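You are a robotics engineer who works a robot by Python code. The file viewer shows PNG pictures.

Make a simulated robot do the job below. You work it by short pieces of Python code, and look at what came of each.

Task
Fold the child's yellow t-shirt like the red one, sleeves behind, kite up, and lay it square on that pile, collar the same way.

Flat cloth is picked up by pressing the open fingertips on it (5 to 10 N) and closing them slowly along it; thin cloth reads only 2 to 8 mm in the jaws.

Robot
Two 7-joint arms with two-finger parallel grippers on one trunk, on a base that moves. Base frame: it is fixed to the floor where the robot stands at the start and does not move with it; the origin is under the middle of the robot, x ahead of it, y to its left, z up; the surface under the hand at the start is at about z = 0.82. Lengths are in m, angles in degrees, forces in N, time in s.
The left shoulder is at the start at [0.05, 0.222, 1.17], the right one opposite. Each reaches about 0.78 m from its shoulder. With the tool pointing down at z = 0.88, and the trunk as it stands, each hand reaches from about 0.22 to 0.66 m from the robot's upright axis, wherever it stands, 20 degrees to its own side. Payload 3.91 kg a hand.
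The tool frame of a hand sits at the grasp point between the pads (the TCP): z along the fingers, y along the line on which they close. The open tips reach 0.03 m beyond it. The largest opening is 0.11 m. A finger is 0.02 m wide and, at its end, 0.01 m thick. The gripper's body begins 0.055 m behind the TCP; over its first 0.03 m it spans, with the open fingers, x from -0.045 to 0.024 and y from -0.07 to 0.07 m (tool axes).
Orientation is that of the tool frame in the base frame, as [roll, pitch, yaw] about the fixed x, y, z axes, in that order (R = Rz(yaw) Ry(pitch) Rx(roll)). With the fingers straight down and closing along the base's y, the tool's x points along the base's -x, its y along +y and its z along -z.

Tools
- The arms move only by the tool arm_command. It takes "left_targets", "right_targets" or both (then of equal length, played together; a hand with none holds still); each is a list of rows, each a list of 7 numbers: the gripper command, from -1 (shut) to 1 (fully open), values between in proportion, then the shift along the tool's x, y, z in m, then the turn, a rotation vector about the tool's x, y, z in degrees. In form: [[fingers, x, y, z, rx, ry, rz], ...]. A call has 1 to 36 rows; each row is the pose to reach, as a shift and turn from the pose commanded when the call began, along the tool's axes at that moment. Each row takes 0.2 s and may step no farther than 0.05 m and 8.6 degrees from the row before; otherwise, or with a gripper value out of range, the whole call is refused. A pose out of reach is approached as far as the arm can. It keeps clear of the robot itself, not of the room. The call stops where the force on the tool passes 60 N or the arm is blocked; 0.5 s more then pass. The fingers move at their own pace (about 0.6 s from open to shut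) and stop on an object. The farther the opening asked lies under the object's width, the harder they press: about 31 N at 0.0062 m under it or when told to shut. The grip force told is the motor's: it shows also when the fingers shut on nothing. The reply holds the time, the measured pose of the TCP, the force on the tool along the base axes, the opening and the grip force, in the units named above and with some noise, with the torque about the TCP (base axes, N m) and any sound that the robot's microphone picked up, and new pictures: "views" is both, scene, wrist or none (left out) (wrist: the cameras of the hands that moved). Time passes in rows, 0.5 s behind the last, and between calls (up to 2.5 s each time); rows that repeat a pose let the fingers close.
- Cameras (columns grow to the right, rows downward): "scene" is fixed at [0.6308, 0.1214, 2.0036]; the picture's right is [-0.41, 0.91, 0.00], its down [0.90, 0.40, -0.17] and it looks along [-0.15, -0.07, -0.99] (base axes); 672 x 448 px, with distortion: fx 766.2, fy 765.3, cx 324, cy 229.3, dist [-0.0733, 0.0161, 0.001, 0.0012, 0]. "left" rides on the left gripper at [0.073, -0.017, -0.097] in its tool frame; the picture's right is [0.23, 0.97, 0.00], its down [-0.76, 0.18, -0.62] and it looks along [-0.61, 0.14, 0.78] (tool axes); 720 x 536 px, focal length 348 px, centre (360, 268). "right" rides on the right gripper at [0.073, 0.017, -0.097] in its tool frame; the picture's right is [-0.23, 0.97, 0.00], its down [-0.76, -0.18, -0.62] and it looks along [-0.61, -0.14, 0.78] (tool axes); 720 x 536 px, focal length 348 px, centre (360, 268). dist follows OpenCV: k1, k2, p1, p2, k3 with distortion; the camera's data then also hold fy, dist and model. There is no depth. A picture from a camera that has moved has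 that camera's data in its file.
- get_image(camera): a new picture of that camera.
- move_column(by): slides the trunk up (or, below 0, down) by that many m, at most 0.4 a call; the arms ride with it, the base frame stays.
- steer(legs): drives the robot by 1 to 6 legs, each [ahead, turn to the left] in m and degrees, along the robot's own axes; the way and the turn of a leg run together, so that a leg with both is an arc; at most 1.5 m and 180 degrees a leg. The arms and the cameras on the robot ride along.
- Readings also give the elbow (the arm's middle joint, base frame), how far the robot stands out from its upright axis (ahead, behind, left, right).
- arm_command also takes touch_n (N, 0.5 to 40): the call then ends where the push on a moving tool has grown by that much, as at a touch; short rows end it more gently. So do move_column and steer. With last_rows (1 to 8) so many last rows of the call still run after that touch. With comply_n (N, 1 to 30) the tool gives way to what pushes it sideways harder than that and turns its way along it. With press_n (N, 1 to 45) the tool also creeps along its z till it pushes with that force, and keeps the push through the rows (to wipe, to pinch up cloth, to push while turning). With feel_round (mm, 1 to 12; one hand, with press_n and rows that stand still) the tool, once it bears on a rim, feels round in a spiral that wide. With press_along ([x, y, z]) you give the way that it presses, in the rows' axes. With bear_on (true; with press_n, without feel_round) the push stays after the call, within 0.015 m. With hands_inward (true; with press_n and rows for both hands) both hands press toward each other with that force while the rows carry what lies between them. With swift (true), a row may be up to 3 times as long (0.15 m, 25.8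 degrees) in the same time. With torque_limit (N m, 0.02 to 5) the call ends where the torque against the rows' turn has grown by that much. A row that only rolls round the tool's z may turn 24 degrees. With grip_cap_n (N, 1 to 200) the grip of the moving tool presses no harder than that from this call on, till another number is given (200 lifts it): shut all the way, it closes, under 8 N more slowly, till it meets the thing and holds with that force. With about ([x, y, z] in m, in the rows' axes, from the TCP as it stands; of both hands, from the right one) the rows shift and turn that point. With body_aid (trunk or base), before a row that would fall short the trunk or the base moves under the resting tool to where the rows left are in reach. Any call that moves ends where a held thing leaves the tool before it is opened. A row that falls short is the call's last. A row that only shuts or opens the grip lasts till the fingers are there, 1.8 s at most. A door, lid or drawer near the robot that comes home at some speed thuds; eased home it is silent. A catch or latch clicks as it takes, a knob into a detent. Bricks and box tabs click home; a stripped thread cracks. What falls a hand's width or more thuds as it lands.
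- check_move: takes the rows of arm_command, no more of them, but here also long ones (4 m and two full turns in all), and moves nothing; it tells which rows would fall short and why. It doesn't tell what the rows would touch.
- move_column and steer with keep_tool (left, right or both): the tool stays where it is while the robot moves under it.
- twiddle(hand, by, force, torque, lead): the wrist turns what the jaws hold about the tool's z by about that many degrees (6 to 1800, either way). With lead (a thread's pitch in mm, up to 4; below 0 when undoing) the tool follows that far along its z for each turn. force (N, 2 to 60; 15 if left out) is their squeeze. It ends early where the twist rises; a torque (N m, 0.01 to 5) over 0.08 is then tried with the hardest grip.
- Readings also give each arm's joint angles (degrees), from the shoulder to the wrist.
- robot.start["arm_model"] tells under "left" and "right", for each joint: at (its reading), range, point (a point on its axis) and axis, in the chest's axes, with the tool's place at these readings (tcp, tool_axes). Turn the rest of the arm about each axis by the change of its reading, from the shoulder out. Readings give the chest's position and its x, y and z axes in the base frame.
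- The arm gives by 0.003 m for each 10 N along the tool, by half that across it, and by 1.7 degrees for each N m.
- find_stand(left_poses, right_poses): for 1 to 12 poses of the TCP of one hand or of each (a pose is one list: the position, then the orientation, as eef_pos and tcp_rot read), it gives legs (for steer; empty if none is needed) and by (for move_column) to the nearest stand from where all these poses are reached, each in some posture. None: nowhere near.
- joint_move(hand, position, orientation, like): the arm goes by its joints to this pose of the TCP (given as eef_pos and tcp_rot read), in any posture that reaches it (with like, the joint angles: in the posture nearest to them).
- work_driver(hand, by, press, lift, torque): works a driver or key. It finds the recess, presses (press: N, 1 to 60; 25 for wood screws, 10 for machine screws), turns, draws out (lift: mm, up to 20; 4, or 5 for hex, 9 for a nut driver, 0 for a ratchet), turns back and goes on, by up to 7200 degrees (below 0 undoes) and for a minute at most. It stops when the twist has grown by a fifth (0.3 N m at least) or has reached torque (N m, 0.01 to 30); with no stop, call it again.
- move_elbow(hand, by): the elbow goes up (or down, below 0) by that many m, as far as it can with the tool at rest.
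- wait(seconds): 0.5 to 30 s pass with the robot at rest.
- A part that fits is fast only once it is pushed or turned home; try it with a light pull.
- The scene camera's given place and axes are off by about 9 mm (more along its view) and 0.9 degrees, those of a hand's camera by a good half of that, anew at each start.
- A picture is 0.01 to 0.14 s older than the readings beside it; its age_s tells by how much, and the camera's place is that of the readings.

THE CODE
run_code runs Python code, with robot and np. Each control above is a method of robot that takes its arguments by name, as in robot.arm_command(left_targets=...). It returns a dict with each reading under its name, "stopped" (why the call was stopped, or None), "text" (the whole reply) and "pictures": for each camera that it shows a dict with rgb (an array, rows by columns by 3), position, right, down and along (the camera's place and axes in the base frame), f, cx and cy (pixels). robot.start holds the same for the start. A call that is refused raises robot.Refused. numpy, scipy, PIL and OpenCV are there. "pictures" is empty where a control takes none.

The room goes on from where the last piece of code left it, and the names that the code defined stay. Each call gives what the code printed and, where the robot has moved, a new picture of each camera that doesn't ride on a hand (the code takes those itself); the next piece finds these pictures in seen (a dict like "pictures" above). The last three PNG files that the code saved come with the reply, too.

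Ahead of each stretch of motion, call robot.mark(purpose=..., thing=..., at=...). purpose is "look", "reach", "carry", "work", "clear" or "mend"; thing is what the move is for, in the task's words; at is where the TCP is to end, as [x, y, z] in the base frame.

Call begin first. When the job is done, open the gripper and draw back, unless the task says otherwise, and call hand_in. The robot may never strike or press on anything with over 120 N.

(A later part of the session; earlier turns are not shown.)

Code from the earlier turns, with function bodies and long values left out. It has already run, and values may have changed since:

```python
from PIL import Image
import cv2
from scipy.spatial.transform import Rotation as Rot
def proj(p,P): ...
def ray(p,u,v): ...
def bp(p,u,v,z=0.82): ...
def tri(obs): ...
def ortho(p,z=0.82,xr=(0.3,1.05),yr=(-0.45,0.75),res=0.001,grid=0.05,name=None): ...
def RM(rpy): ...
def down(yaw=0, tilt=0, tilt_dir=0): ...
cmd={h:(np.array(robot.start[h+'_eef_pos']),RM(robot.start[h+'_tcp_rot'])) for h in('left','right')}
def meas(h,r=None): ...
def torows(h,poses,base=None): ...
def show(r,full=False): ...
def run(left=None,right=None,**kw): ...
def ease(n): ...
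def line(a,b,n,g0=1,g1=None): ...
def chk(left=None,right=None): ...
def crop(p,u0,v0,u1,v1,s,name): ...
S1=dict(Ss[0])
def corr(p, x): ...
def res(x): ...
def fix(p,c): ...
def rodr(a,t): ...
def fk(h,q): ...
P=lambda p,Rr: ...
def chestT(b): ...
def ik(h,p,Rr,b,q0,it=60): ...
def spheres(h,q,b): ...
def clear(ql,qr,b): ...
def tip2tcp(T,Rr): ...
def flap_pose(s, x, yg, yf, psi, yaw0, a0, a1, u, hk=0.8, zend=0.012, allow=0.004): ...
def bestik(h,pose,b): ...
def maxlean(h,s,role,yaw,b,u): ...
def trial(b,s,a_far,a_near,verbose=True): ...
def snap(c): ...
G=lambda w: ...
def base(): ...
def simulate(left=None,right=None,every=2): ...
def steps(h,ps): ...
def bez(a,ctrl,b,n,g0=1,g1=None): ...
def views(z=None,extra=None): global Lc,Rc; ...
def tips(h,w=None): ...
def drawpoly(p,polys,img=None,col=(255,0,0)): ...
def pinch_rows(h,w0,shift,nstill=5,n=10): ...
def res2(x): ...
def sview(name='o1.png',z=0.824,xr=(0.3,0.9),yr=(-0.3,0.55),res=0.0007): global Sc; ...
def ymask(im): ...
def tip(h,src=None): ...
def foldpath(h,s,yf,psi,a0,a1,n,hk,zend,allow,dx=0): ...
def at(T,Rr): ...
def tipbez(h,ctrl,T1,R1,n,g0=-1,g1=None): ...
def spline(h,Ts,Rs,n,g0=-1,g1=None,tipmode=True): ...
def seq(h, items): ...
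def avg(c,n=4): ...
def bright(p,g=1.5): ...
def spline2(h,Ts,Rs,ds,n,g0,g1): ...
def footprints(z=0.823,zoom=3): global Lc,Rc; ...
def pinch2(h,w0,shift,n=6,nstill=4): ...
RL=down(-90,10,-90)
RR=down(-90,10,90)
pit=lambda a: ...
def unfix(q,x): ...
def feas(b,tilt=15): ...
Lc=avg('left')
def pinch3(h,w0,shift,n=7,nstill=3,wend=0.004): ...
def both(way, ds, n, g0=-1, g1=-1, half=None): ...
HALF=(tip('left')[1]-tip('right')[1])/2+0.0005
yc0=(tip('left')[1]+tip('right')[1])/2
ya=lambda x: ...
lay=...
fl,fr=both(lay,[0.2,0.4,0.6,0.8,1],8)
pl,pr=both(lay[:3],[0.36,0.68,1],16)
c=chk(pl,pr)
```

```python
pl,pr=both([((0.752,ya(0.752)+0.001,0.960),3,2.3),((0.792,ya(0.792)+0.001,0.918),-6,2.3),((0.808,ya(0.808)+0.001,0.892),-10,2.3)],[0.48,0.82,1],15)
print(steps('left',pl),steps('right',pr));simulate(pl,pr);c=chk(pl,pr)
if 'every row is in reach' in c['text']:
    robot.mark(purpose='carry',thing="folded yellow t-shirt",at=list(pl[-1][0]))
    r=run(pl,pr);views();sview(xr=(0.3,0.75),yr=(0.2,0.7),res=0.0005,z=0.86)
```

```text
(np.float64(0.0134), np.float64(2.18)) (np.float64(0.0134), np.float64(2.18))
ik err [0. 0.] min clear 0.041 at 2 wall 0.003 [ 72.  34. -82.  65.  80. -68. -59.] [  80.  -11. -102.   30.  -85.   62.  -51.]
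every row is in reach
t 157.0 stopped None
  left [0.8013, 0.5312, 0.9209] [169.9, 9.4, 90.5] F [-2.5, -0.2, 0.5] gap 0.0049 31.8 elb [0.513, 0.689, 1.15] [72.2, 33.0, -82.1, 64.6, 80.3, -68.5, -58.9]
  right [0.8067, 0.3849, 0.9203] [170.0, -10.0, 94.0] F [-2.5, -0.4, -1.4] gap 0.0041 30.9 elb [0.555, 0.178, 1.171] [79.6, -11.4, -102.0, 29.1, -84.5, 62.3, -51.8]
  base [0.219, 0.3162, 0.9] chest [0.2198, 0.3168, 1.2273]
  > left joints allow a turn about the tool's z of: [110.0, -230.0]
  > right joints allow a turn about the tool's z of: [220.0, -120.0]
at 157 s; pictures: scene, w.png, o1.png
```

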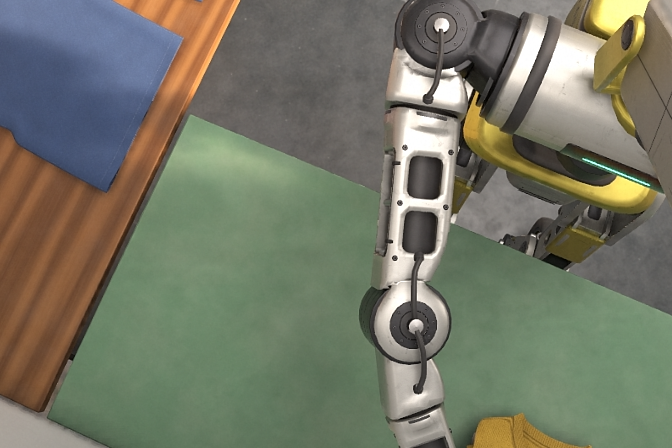

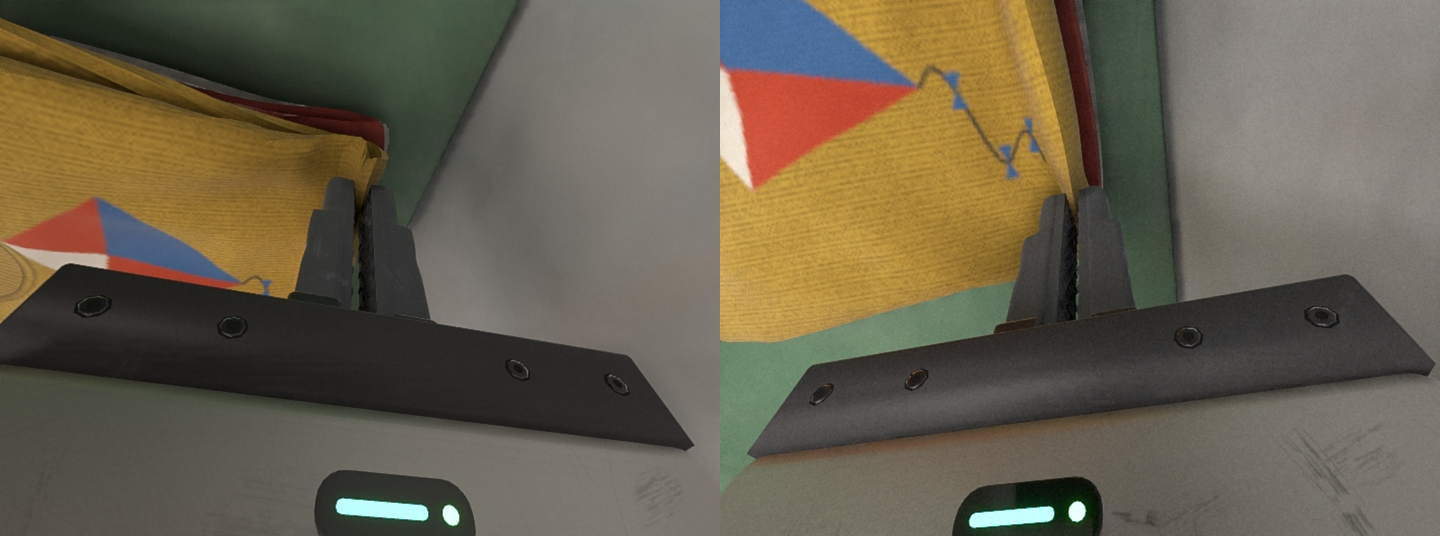

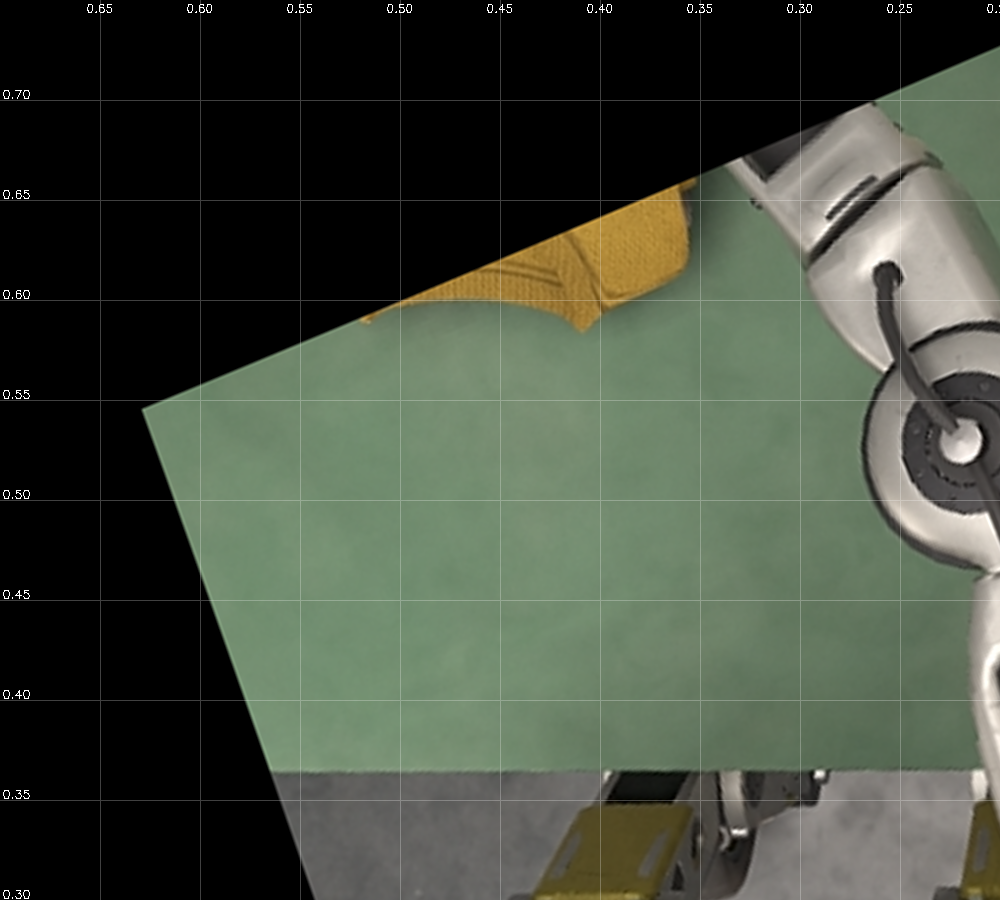

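```python
def pair(T,a,w,y=2.3,half=None):
    half=half or HALF
    return [at(np.array(T)+Rot.from_euler('z',y,degrees=True).apply([0,s*half,0]),Rot.from_euler('z',y,degrees=True)*pit(a)*R0)+(G(w),) for s,R0 in((1,RL),(-1,RR))]
yy=ya(0.818)+0.001
items=[((0.812,yy,0.891),-11,0),((0.816,yy,0.888),-12.5,0),((0.819,yy,0.884),-13.5,0),((0.821,yy,0.881),-14.5,0.009),((0.823,yy,0.880),-15,0.014),((0.825,yy,0.880),-16,0.019),((0.827,yy,0.881),-17,0.024),((0.828,yy,0.886),-17.5,0.028),((0.828,yy,0.900),-18,0.028),((0.824,yy,0.922),-18,0.028),((0.812,yy,0.947),-17,0.028),((0.792,yy,0.970),-15,0.028),((0.768,yy,0.988),-12,0.028),((0.75,yy,0.997),-10,0.028)]
ps=[pair(*i) for i in items];pl=[p[0] for p in ps];pr=[p[1] for p in ps]
def bodyx(ps): return max((p+R_.apply([sx,sy,-0.055]))[0] for p,R_,g in ps for sx in(-0.03,0.024) for sy in(-0.06,0.06))
print(steps('left',pl),steps('right',pr),bodyx(pl),bodyx(pr));c=chk(pl,pr)
if 'every row is in reach' in c['text']:
    robot.mark(purpose='carry',thing="folded yellow t-shirt",at=list(pl[3][0]))
    r=run(pl[:3],pr[:3])
    robot.mark(purpose='clear',thing="folded yellow t-shirt",at=list(pl[-1][0]))
    r=run(pl[3:],pr[3:]);views();sview(xr=(0.3,0.75),yr=(0.2,0.7),res=0.0005,z=0.87)
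```

```text
(np.float64(0.0301), np.float64(3.0)) (np.float64(0.0301), np.float64(3.0)) 0.8570095372744583 0.866096076707626
every row is in reach
t 158.6 stopped None
  left [0.8111, 0.5322, 0.9124] [166.3, 9.3, 89.8] F [-1.9, -0.3, 2.1] gap 0.0049 30.9 elb [0.512, 0.688, 1.145] [71.0, 32.8, -82.0, 64.0, 77.8, -64.3, -59.1]
  right [0.8153, 0.3851, 0.9122] [166.2, -9.7, 94.7] F [-2.9, 1.1, 0.0] gap 0.0042 31.4 elb [0.554, 0.177, 1.167] [78.9, -11.3, -103.5, 29.6, -86.8, 58.2, -50.6]
  base [0.2191, 0.3162, 0.9] chest [0.2196, 0.3167, 1.2273]
  > left joints allow a turn about the tool's z of: [110.0, -230.0]
  > right joints allow a turn about the tool's z of: [220.0, -120.0]
t 161.3 stopped None
  left [0.7443, 0.532, 1.0251] [169.6, 9.4, 90.5] F [-0.4, 0.1, 0.1] gap 0.0278 0.0 elb [0.484, 0.741, 1.192] [80.1, 45.4, -78.9, 89.5, 82.7, -79.9, -46.2]
  right [0.7488, 0.3853, 1.0252] [169.8, -9.7, 93.9] F [-1.4, 0.3, -1.1] gap 0.028 0.0 elb [0.57, 0.107, 1.252] [95.8, 2.4, -103.1, 66.0, -83.5, 67.3, -28.9]
  base [0.219, 0.3162, 0.9] chest [0.22, 0.3169, 1.227]
  > left joints allow a turn about the tool's z of: [120.0, -220.0]
  > right joints allow a turn about the tool's z of: [200.0, -140.0]
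at 161 s; pictures: scene, w.png, o1.png
```

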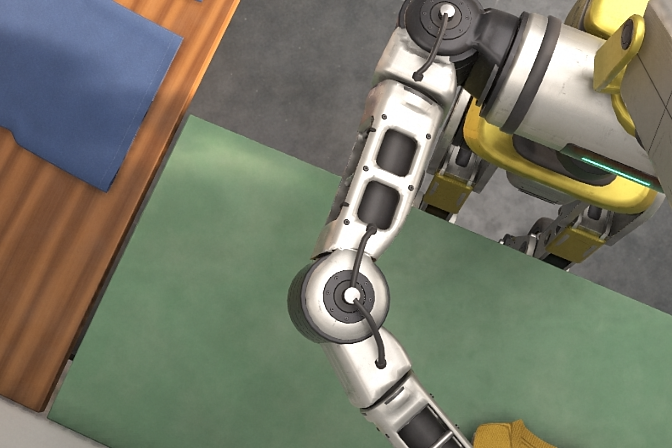

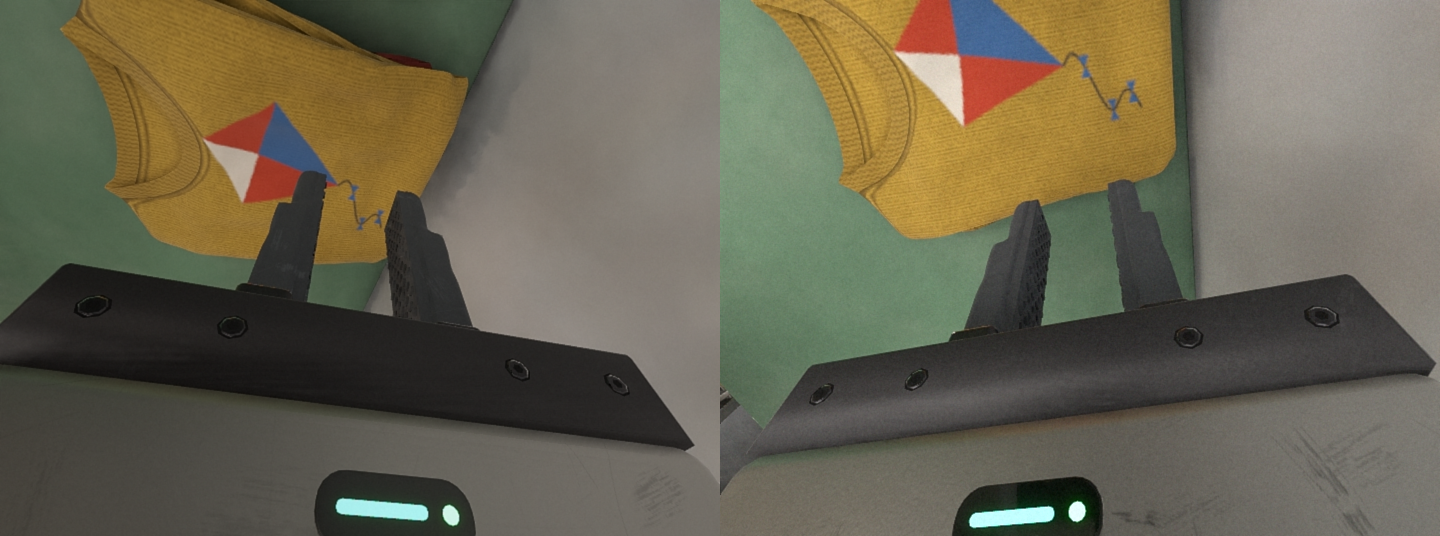

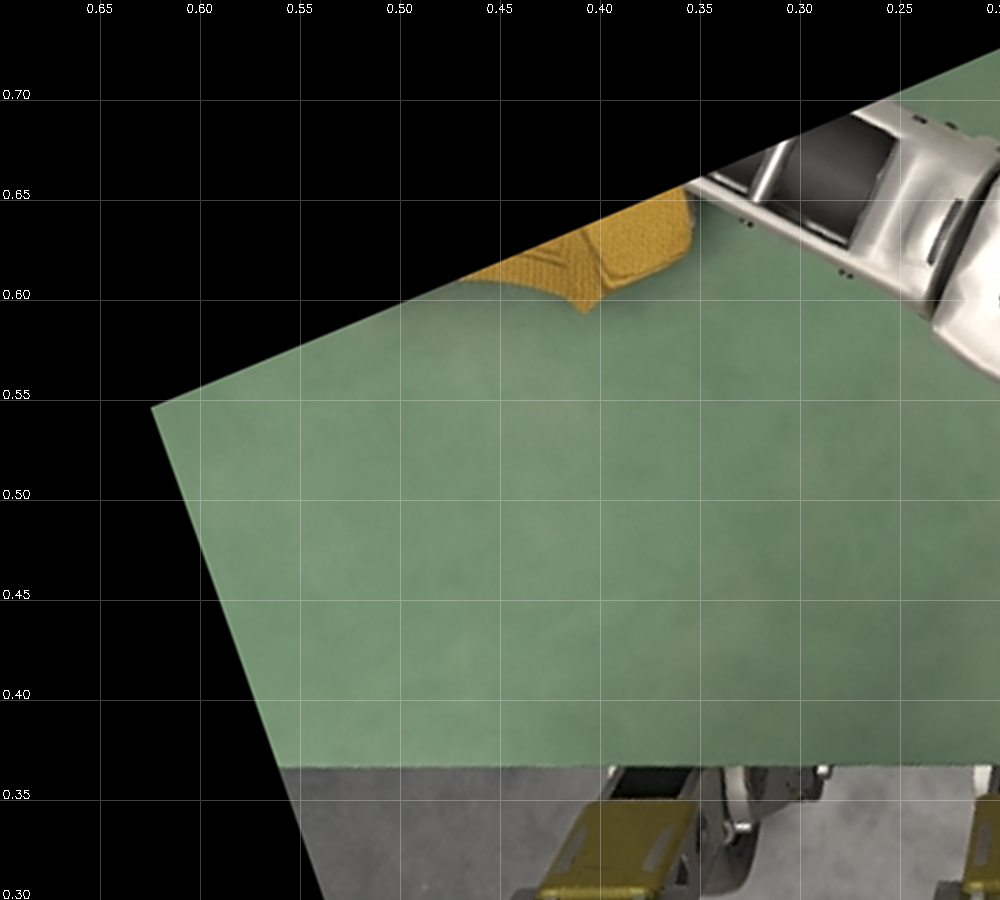

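```python
Rc=avg('right');Lc=avg('left');Sc=avg('scene',4);La,Ra_=Lc,Rc
for n,o in dict(kitetop=[(Lc,205,139),(Rc,174,51)],kitemid=[(Lc,259,154),(Rc,240,55)],kiteR=[(Lc,244,202),(Rc,244,125)],collarR=[(Lc,105,186),(Rc,119,181)],bow1=[(Lc,354,193),(Rc,365,66)],bow3=[(Lc,379,218),(Rc,414,92)],shR=[(Lc,158,240),(Rc,189,238)]).items():
    X,e=tri(o);print(n,np.round(X,4),e)
red=np.array([[0.607,0.3996],[0.637,0.361],[0.718,0.366],[0.823,0.374],[0.829,0.458],[0.8175,0.546],[0.710,0.541],[0.631,0.540],[0.605,0.4995],[0.619,0.45]])
ims=[]
for p in(Lc,Rc):
    im=ortho(bright(p,1.3),z=0.878,xr=(0.55,0.9),yr=(0.3,0.62),res=0.0005)
    cv2.polylines(im,[np.round(np.c_[(0.62-red[:,1])/0.0005,(0.9-red[:,0])/0.0005]).astype(np.int32)],True,(255,0,0),1);ims.append(im)
Image.fromarray(np.hstack(ims)).save('o1.png')
```

```text
kitetop [0.6712 0.4777 0.8826] [array([-1.9,  0.2]), array([ 1.9, -0.7])]
kitemid [0.7066 0.4695 0.8772] [array([-0.9,  0.1]), array([ 0.9, -0.4])]
kiteR [0.6976 0.4309 0.8865] [array([-1.2,  0.1]), array([ 1.2, -0.5])]
collarR [0.594  0.4114 0.8636] [array([-0.7,  0.1]), array([ 0.6, -0.2])]
bow1 [0.7827 0.4494 0.8808] [array([-1.3, -0.1]), array([ 1.5, -0.7])]
bow3 [0.8116 0.4283 0.8833] [array([-0.5, -0.1]), array([ 0.6, -0.3])]
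shR [0.6247 0.3597 0.8677] [array([-0.1,  0. ]), array([ 0.2, -0.1])]
at 161 s; pictures: o1.png
```

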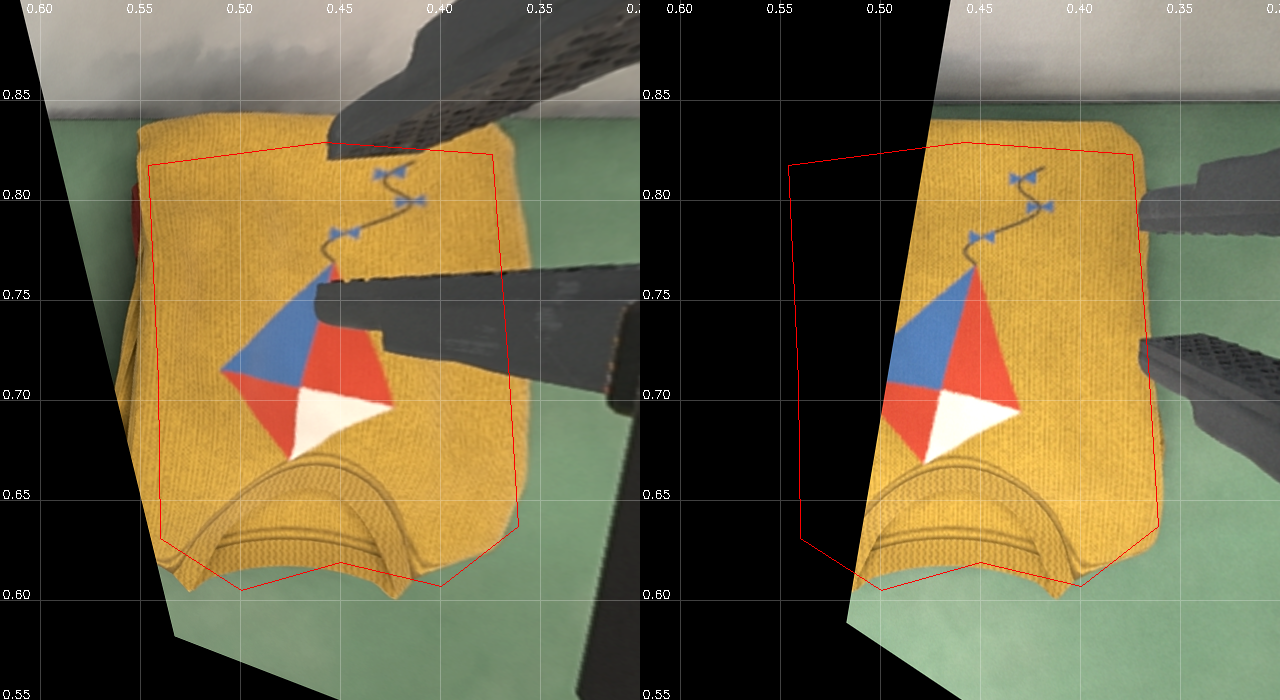

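```python
pl=line(cmd['left'],(np.array([0.57,0.50,1.10]),down(0,12,0)),15,G(0.028),1)
pr=line(cmd['right'],(np.array([0.58,0.16,1.08]),down(-20,12,30)),15,G(0.028),1)
print(steps('left',pl),steps('right',pr));simulate(pl,pr);c=chk(pl,pr)
if 'every row is in reach' in c['text']:
    robot.mark(purpose='clear',thing="folded yellow t-shirt",at=list(pl[-1][0]))
    r=run(pl,pr)
    Rc=avg('right');Lc=avg('left')
    Image.fromarray(bright(Lc,1.2)['rgb'][:330,130:560][::-1,::-1]).resize((1290,990),Image.BICUBIC).save('c1.png')
    Image.fromarray(Rc['rgb'][::-1,::-1]).save('c2.png')
    im=ortho(bright(Lc,1.3),z=0.872,xr=(0.55,0.9),yr=(0.3,0.62),res=0.0004)
    cv2.polylines(im,[np.round(np.c_[(0.62-red[:,1])/0.0004,(0.9-red[:,0])/0.0004]).astype(np.int32)],True,(255,0,0),1);Image.fromarray(im).save('o1.png')
```

```text
(np.float64(0.0158), np.float64(7.33)) (np.float64(0.0239), np.float64(5.61))
ik err [0. 0.] min clear 0.045 at 0 wall 0.068 [ 89.  54. -76. 132.  87. -98.  76.] [ 112.   54. -106.  131.  -87.   75.  -83.]
every row is in reach
t 164.9 stopped None
  left [0.5721, 0.4988, 1.0987] [179.6, 12.0, 179.9] F [-0.5, 0.7, -0.4] gap 0.1097 0.1 elb [0.458, 0.769, 1.22] [85.9, 52.9, -72.1, 131.8, 86.0, -100.2, 76.2]
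  right [0.5803, 0.159, 1.0778] [170.5, 7.7, 159.4] F [-2.4, 0.7, -2.8] gap 0.11 0.1 elb [0.454, -0.134, 1.291] [111.4, 54.7, -105.3, 131.3, -88.0, 75.2, -83.2]
  base [0.2191, 0.3162, 0.9] chest [0.2199, 0.3167, 1.2272]
  > left joints allow a turn about the tool's z of: [240.0, -90.0]
  > right joints allow a turn about the tool's z of: [250.0, -90.0]
at 165 s; pictures: scene, c1.png, c2.png, o1.png
```

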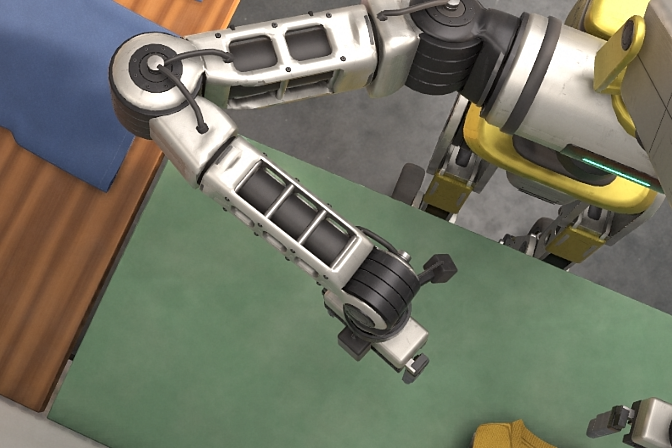

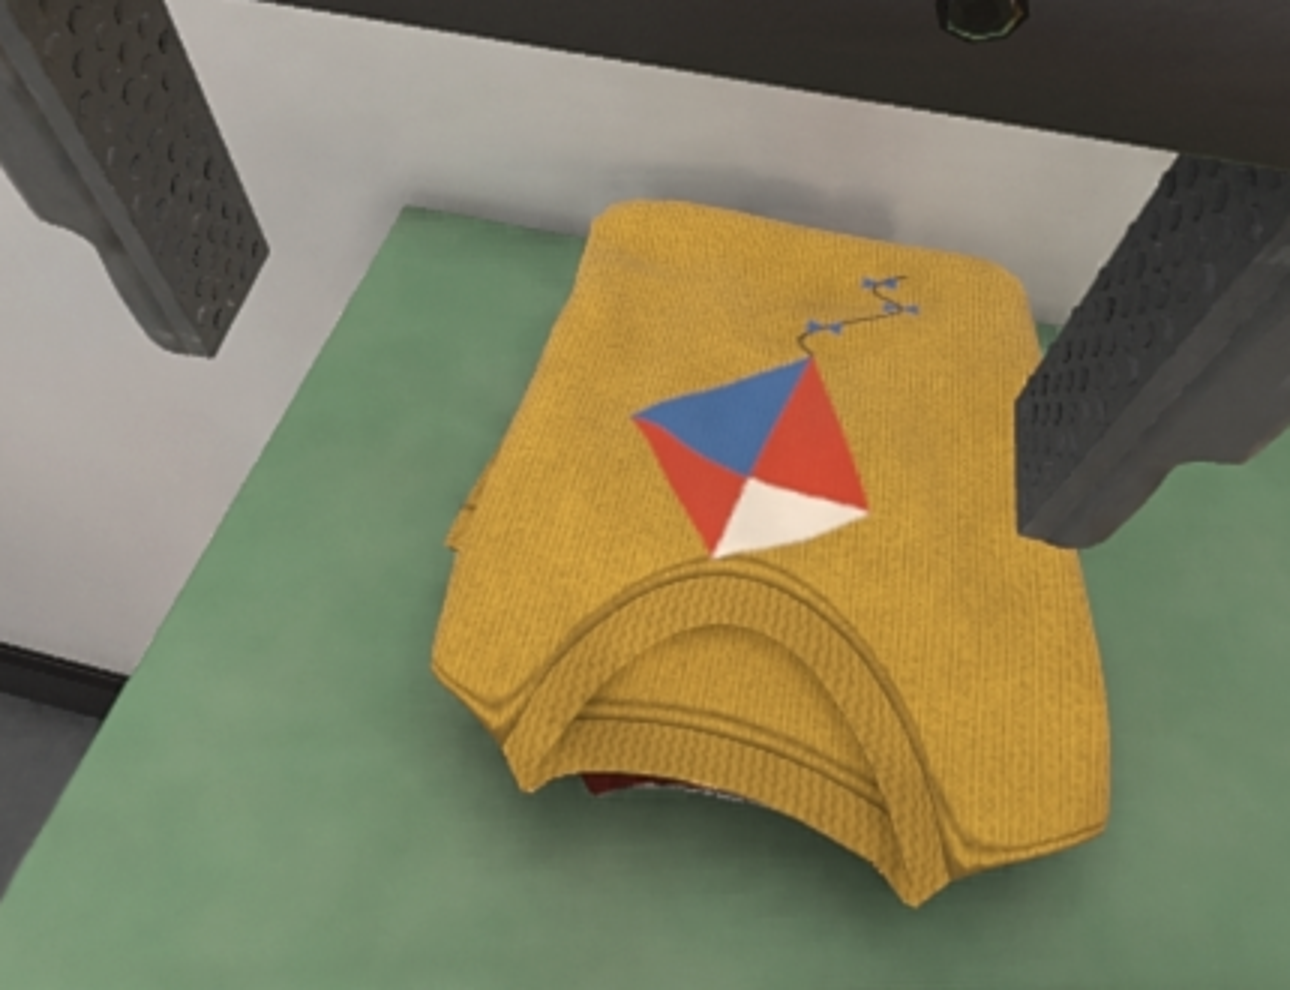

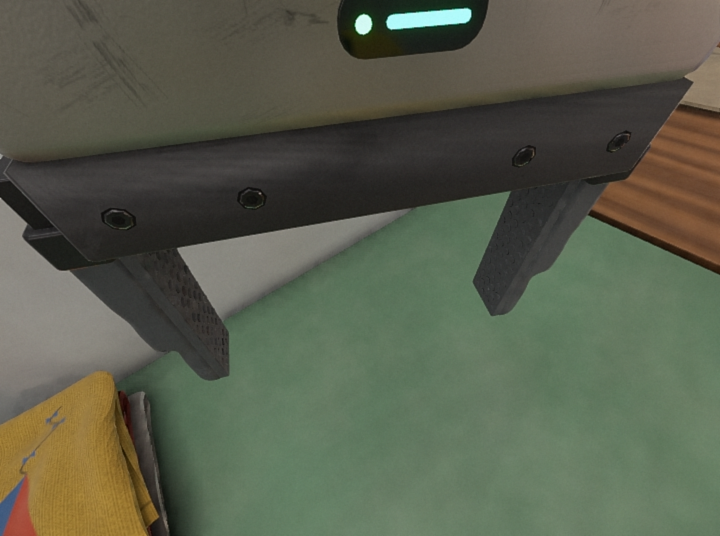

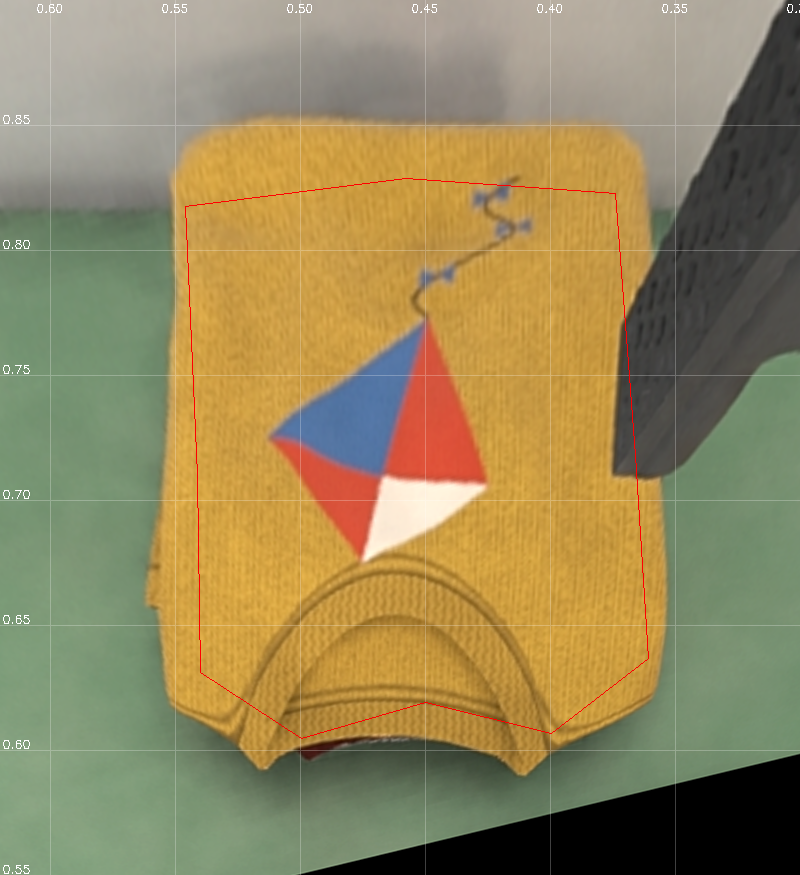

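```python
def px(x,y): return (559-x/3,329-y/3)
print('collarL',tri([(Lc,*px(527,793)),(La,61,30)]))
print('collarR',tri([(Lc,*px(917,907)),(La,105,186),(Ra_,119,181)]))
print('kiteL',tri([(Lc,*px(633,415)),(La,275,103)]))
for n,q,z in(('shL',(432,665),0.868),('shR',(1107,828),0.868),('hemL',(446,545),0.862),('farL',(595,220),0.883),('farmid',(820,230),0.883),('farR',(1020,280),0.883),('sideL',(520,400),0.875),('sideR',(1095,620),0.875),('red tipL',(595,793),0.851)): print(n,np.round(bp(Lc,*px(*q),z),4))
Sc=avg('scene',4)
d=np.abs(Sc['rgb'].astype(int)-S1['rgb']).sum(2)
Image.fromarray(np.hstack([S1['rgb'],Sc['rgb']])).save('c2.png')
Image.fromarray(bright(Rc,1.4)['rgb'][:190,520:720][::-1,::-1]).resize((1000,950),Image.BICUBIC).save('c1.png')
```

```text
collarL (array([0.59619673, 0.51639993, 0.85837936]), [array([ 1. , -0.4]), array([1.5, 1.9])])
collarR (array([0.59315376, 0.40940967, 0.86202704]), [array([3. , 0.5]), array([-0.7,  0.9]), array([1.8, 2.2])])
kiteL (array([0.71559578, 0.51115733, 0.88362505]), [array([ 0.7, -0.4]), array([0.7, 1.5])])
shL [0.6208 0.5523 0.868 ]
shR [0.6231 0.3566 0.868 ]
hemL [0.6634 0.5632 0.862 ]
farL [0.816  0.5476 0.883 ]
farmid [0.8361 0.4514 0.883 ]
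farR [0.8271 0.3677 0.883 ]
sideL [0.7192 0.5533 0.875 ]
sideR [0.6819 0.3543 0.875 ]
red tipL [0.6041 0.4971 0.851 ]
at 165 s; pictures: c2.png, c1.png
```

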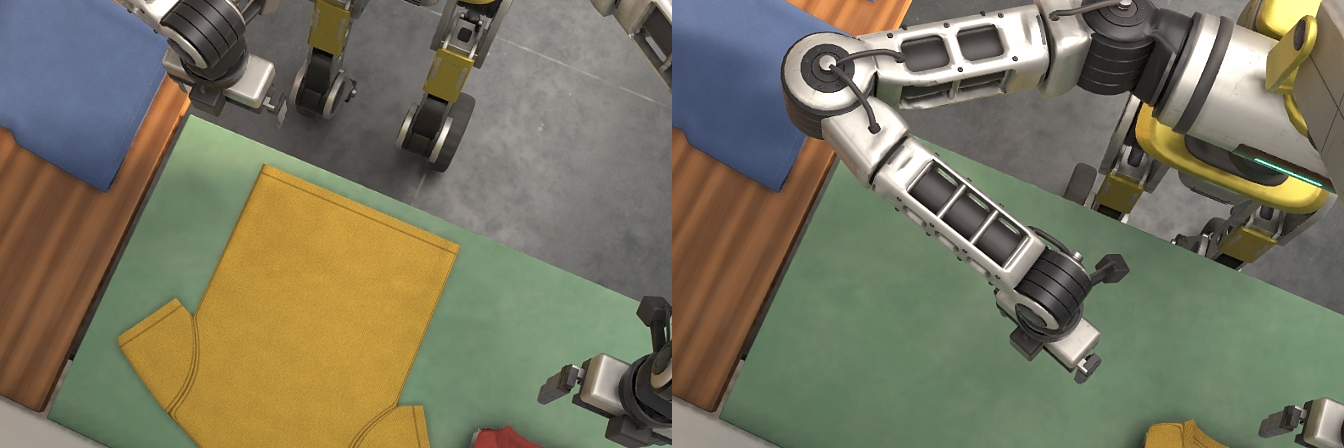

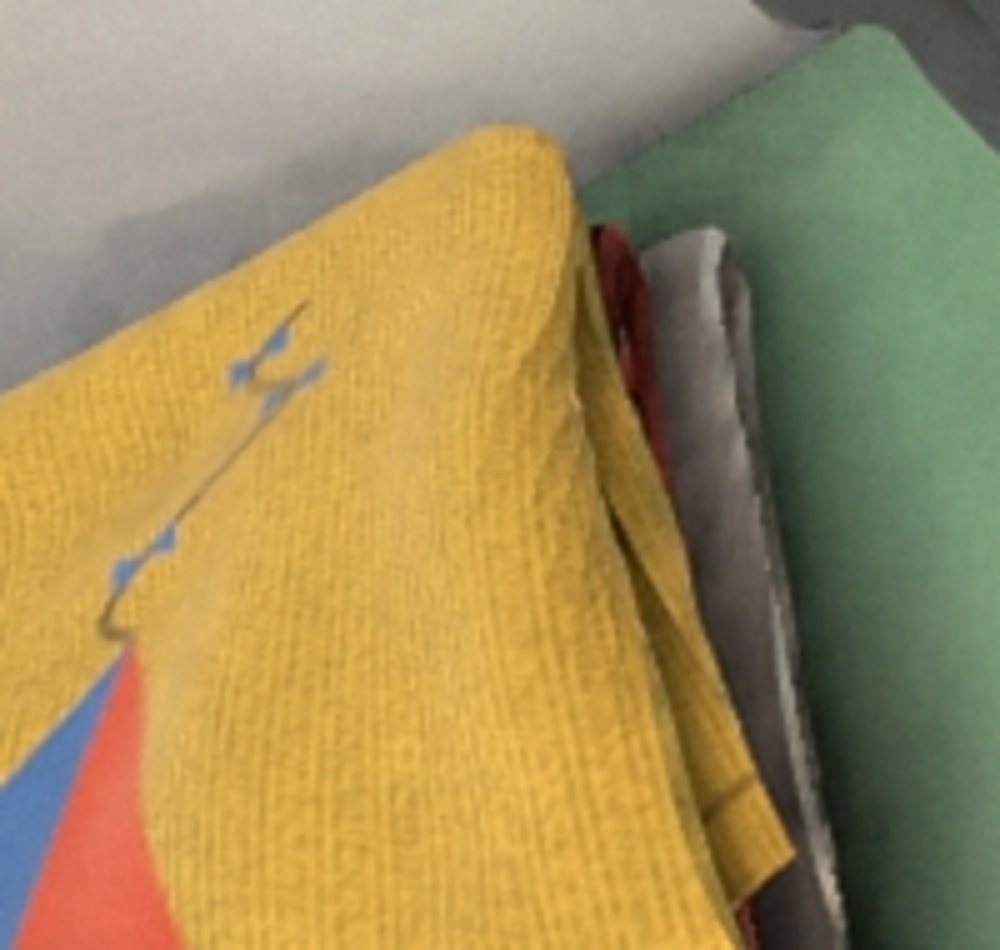

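Request:
hand_in()

```text
Handed in.
```

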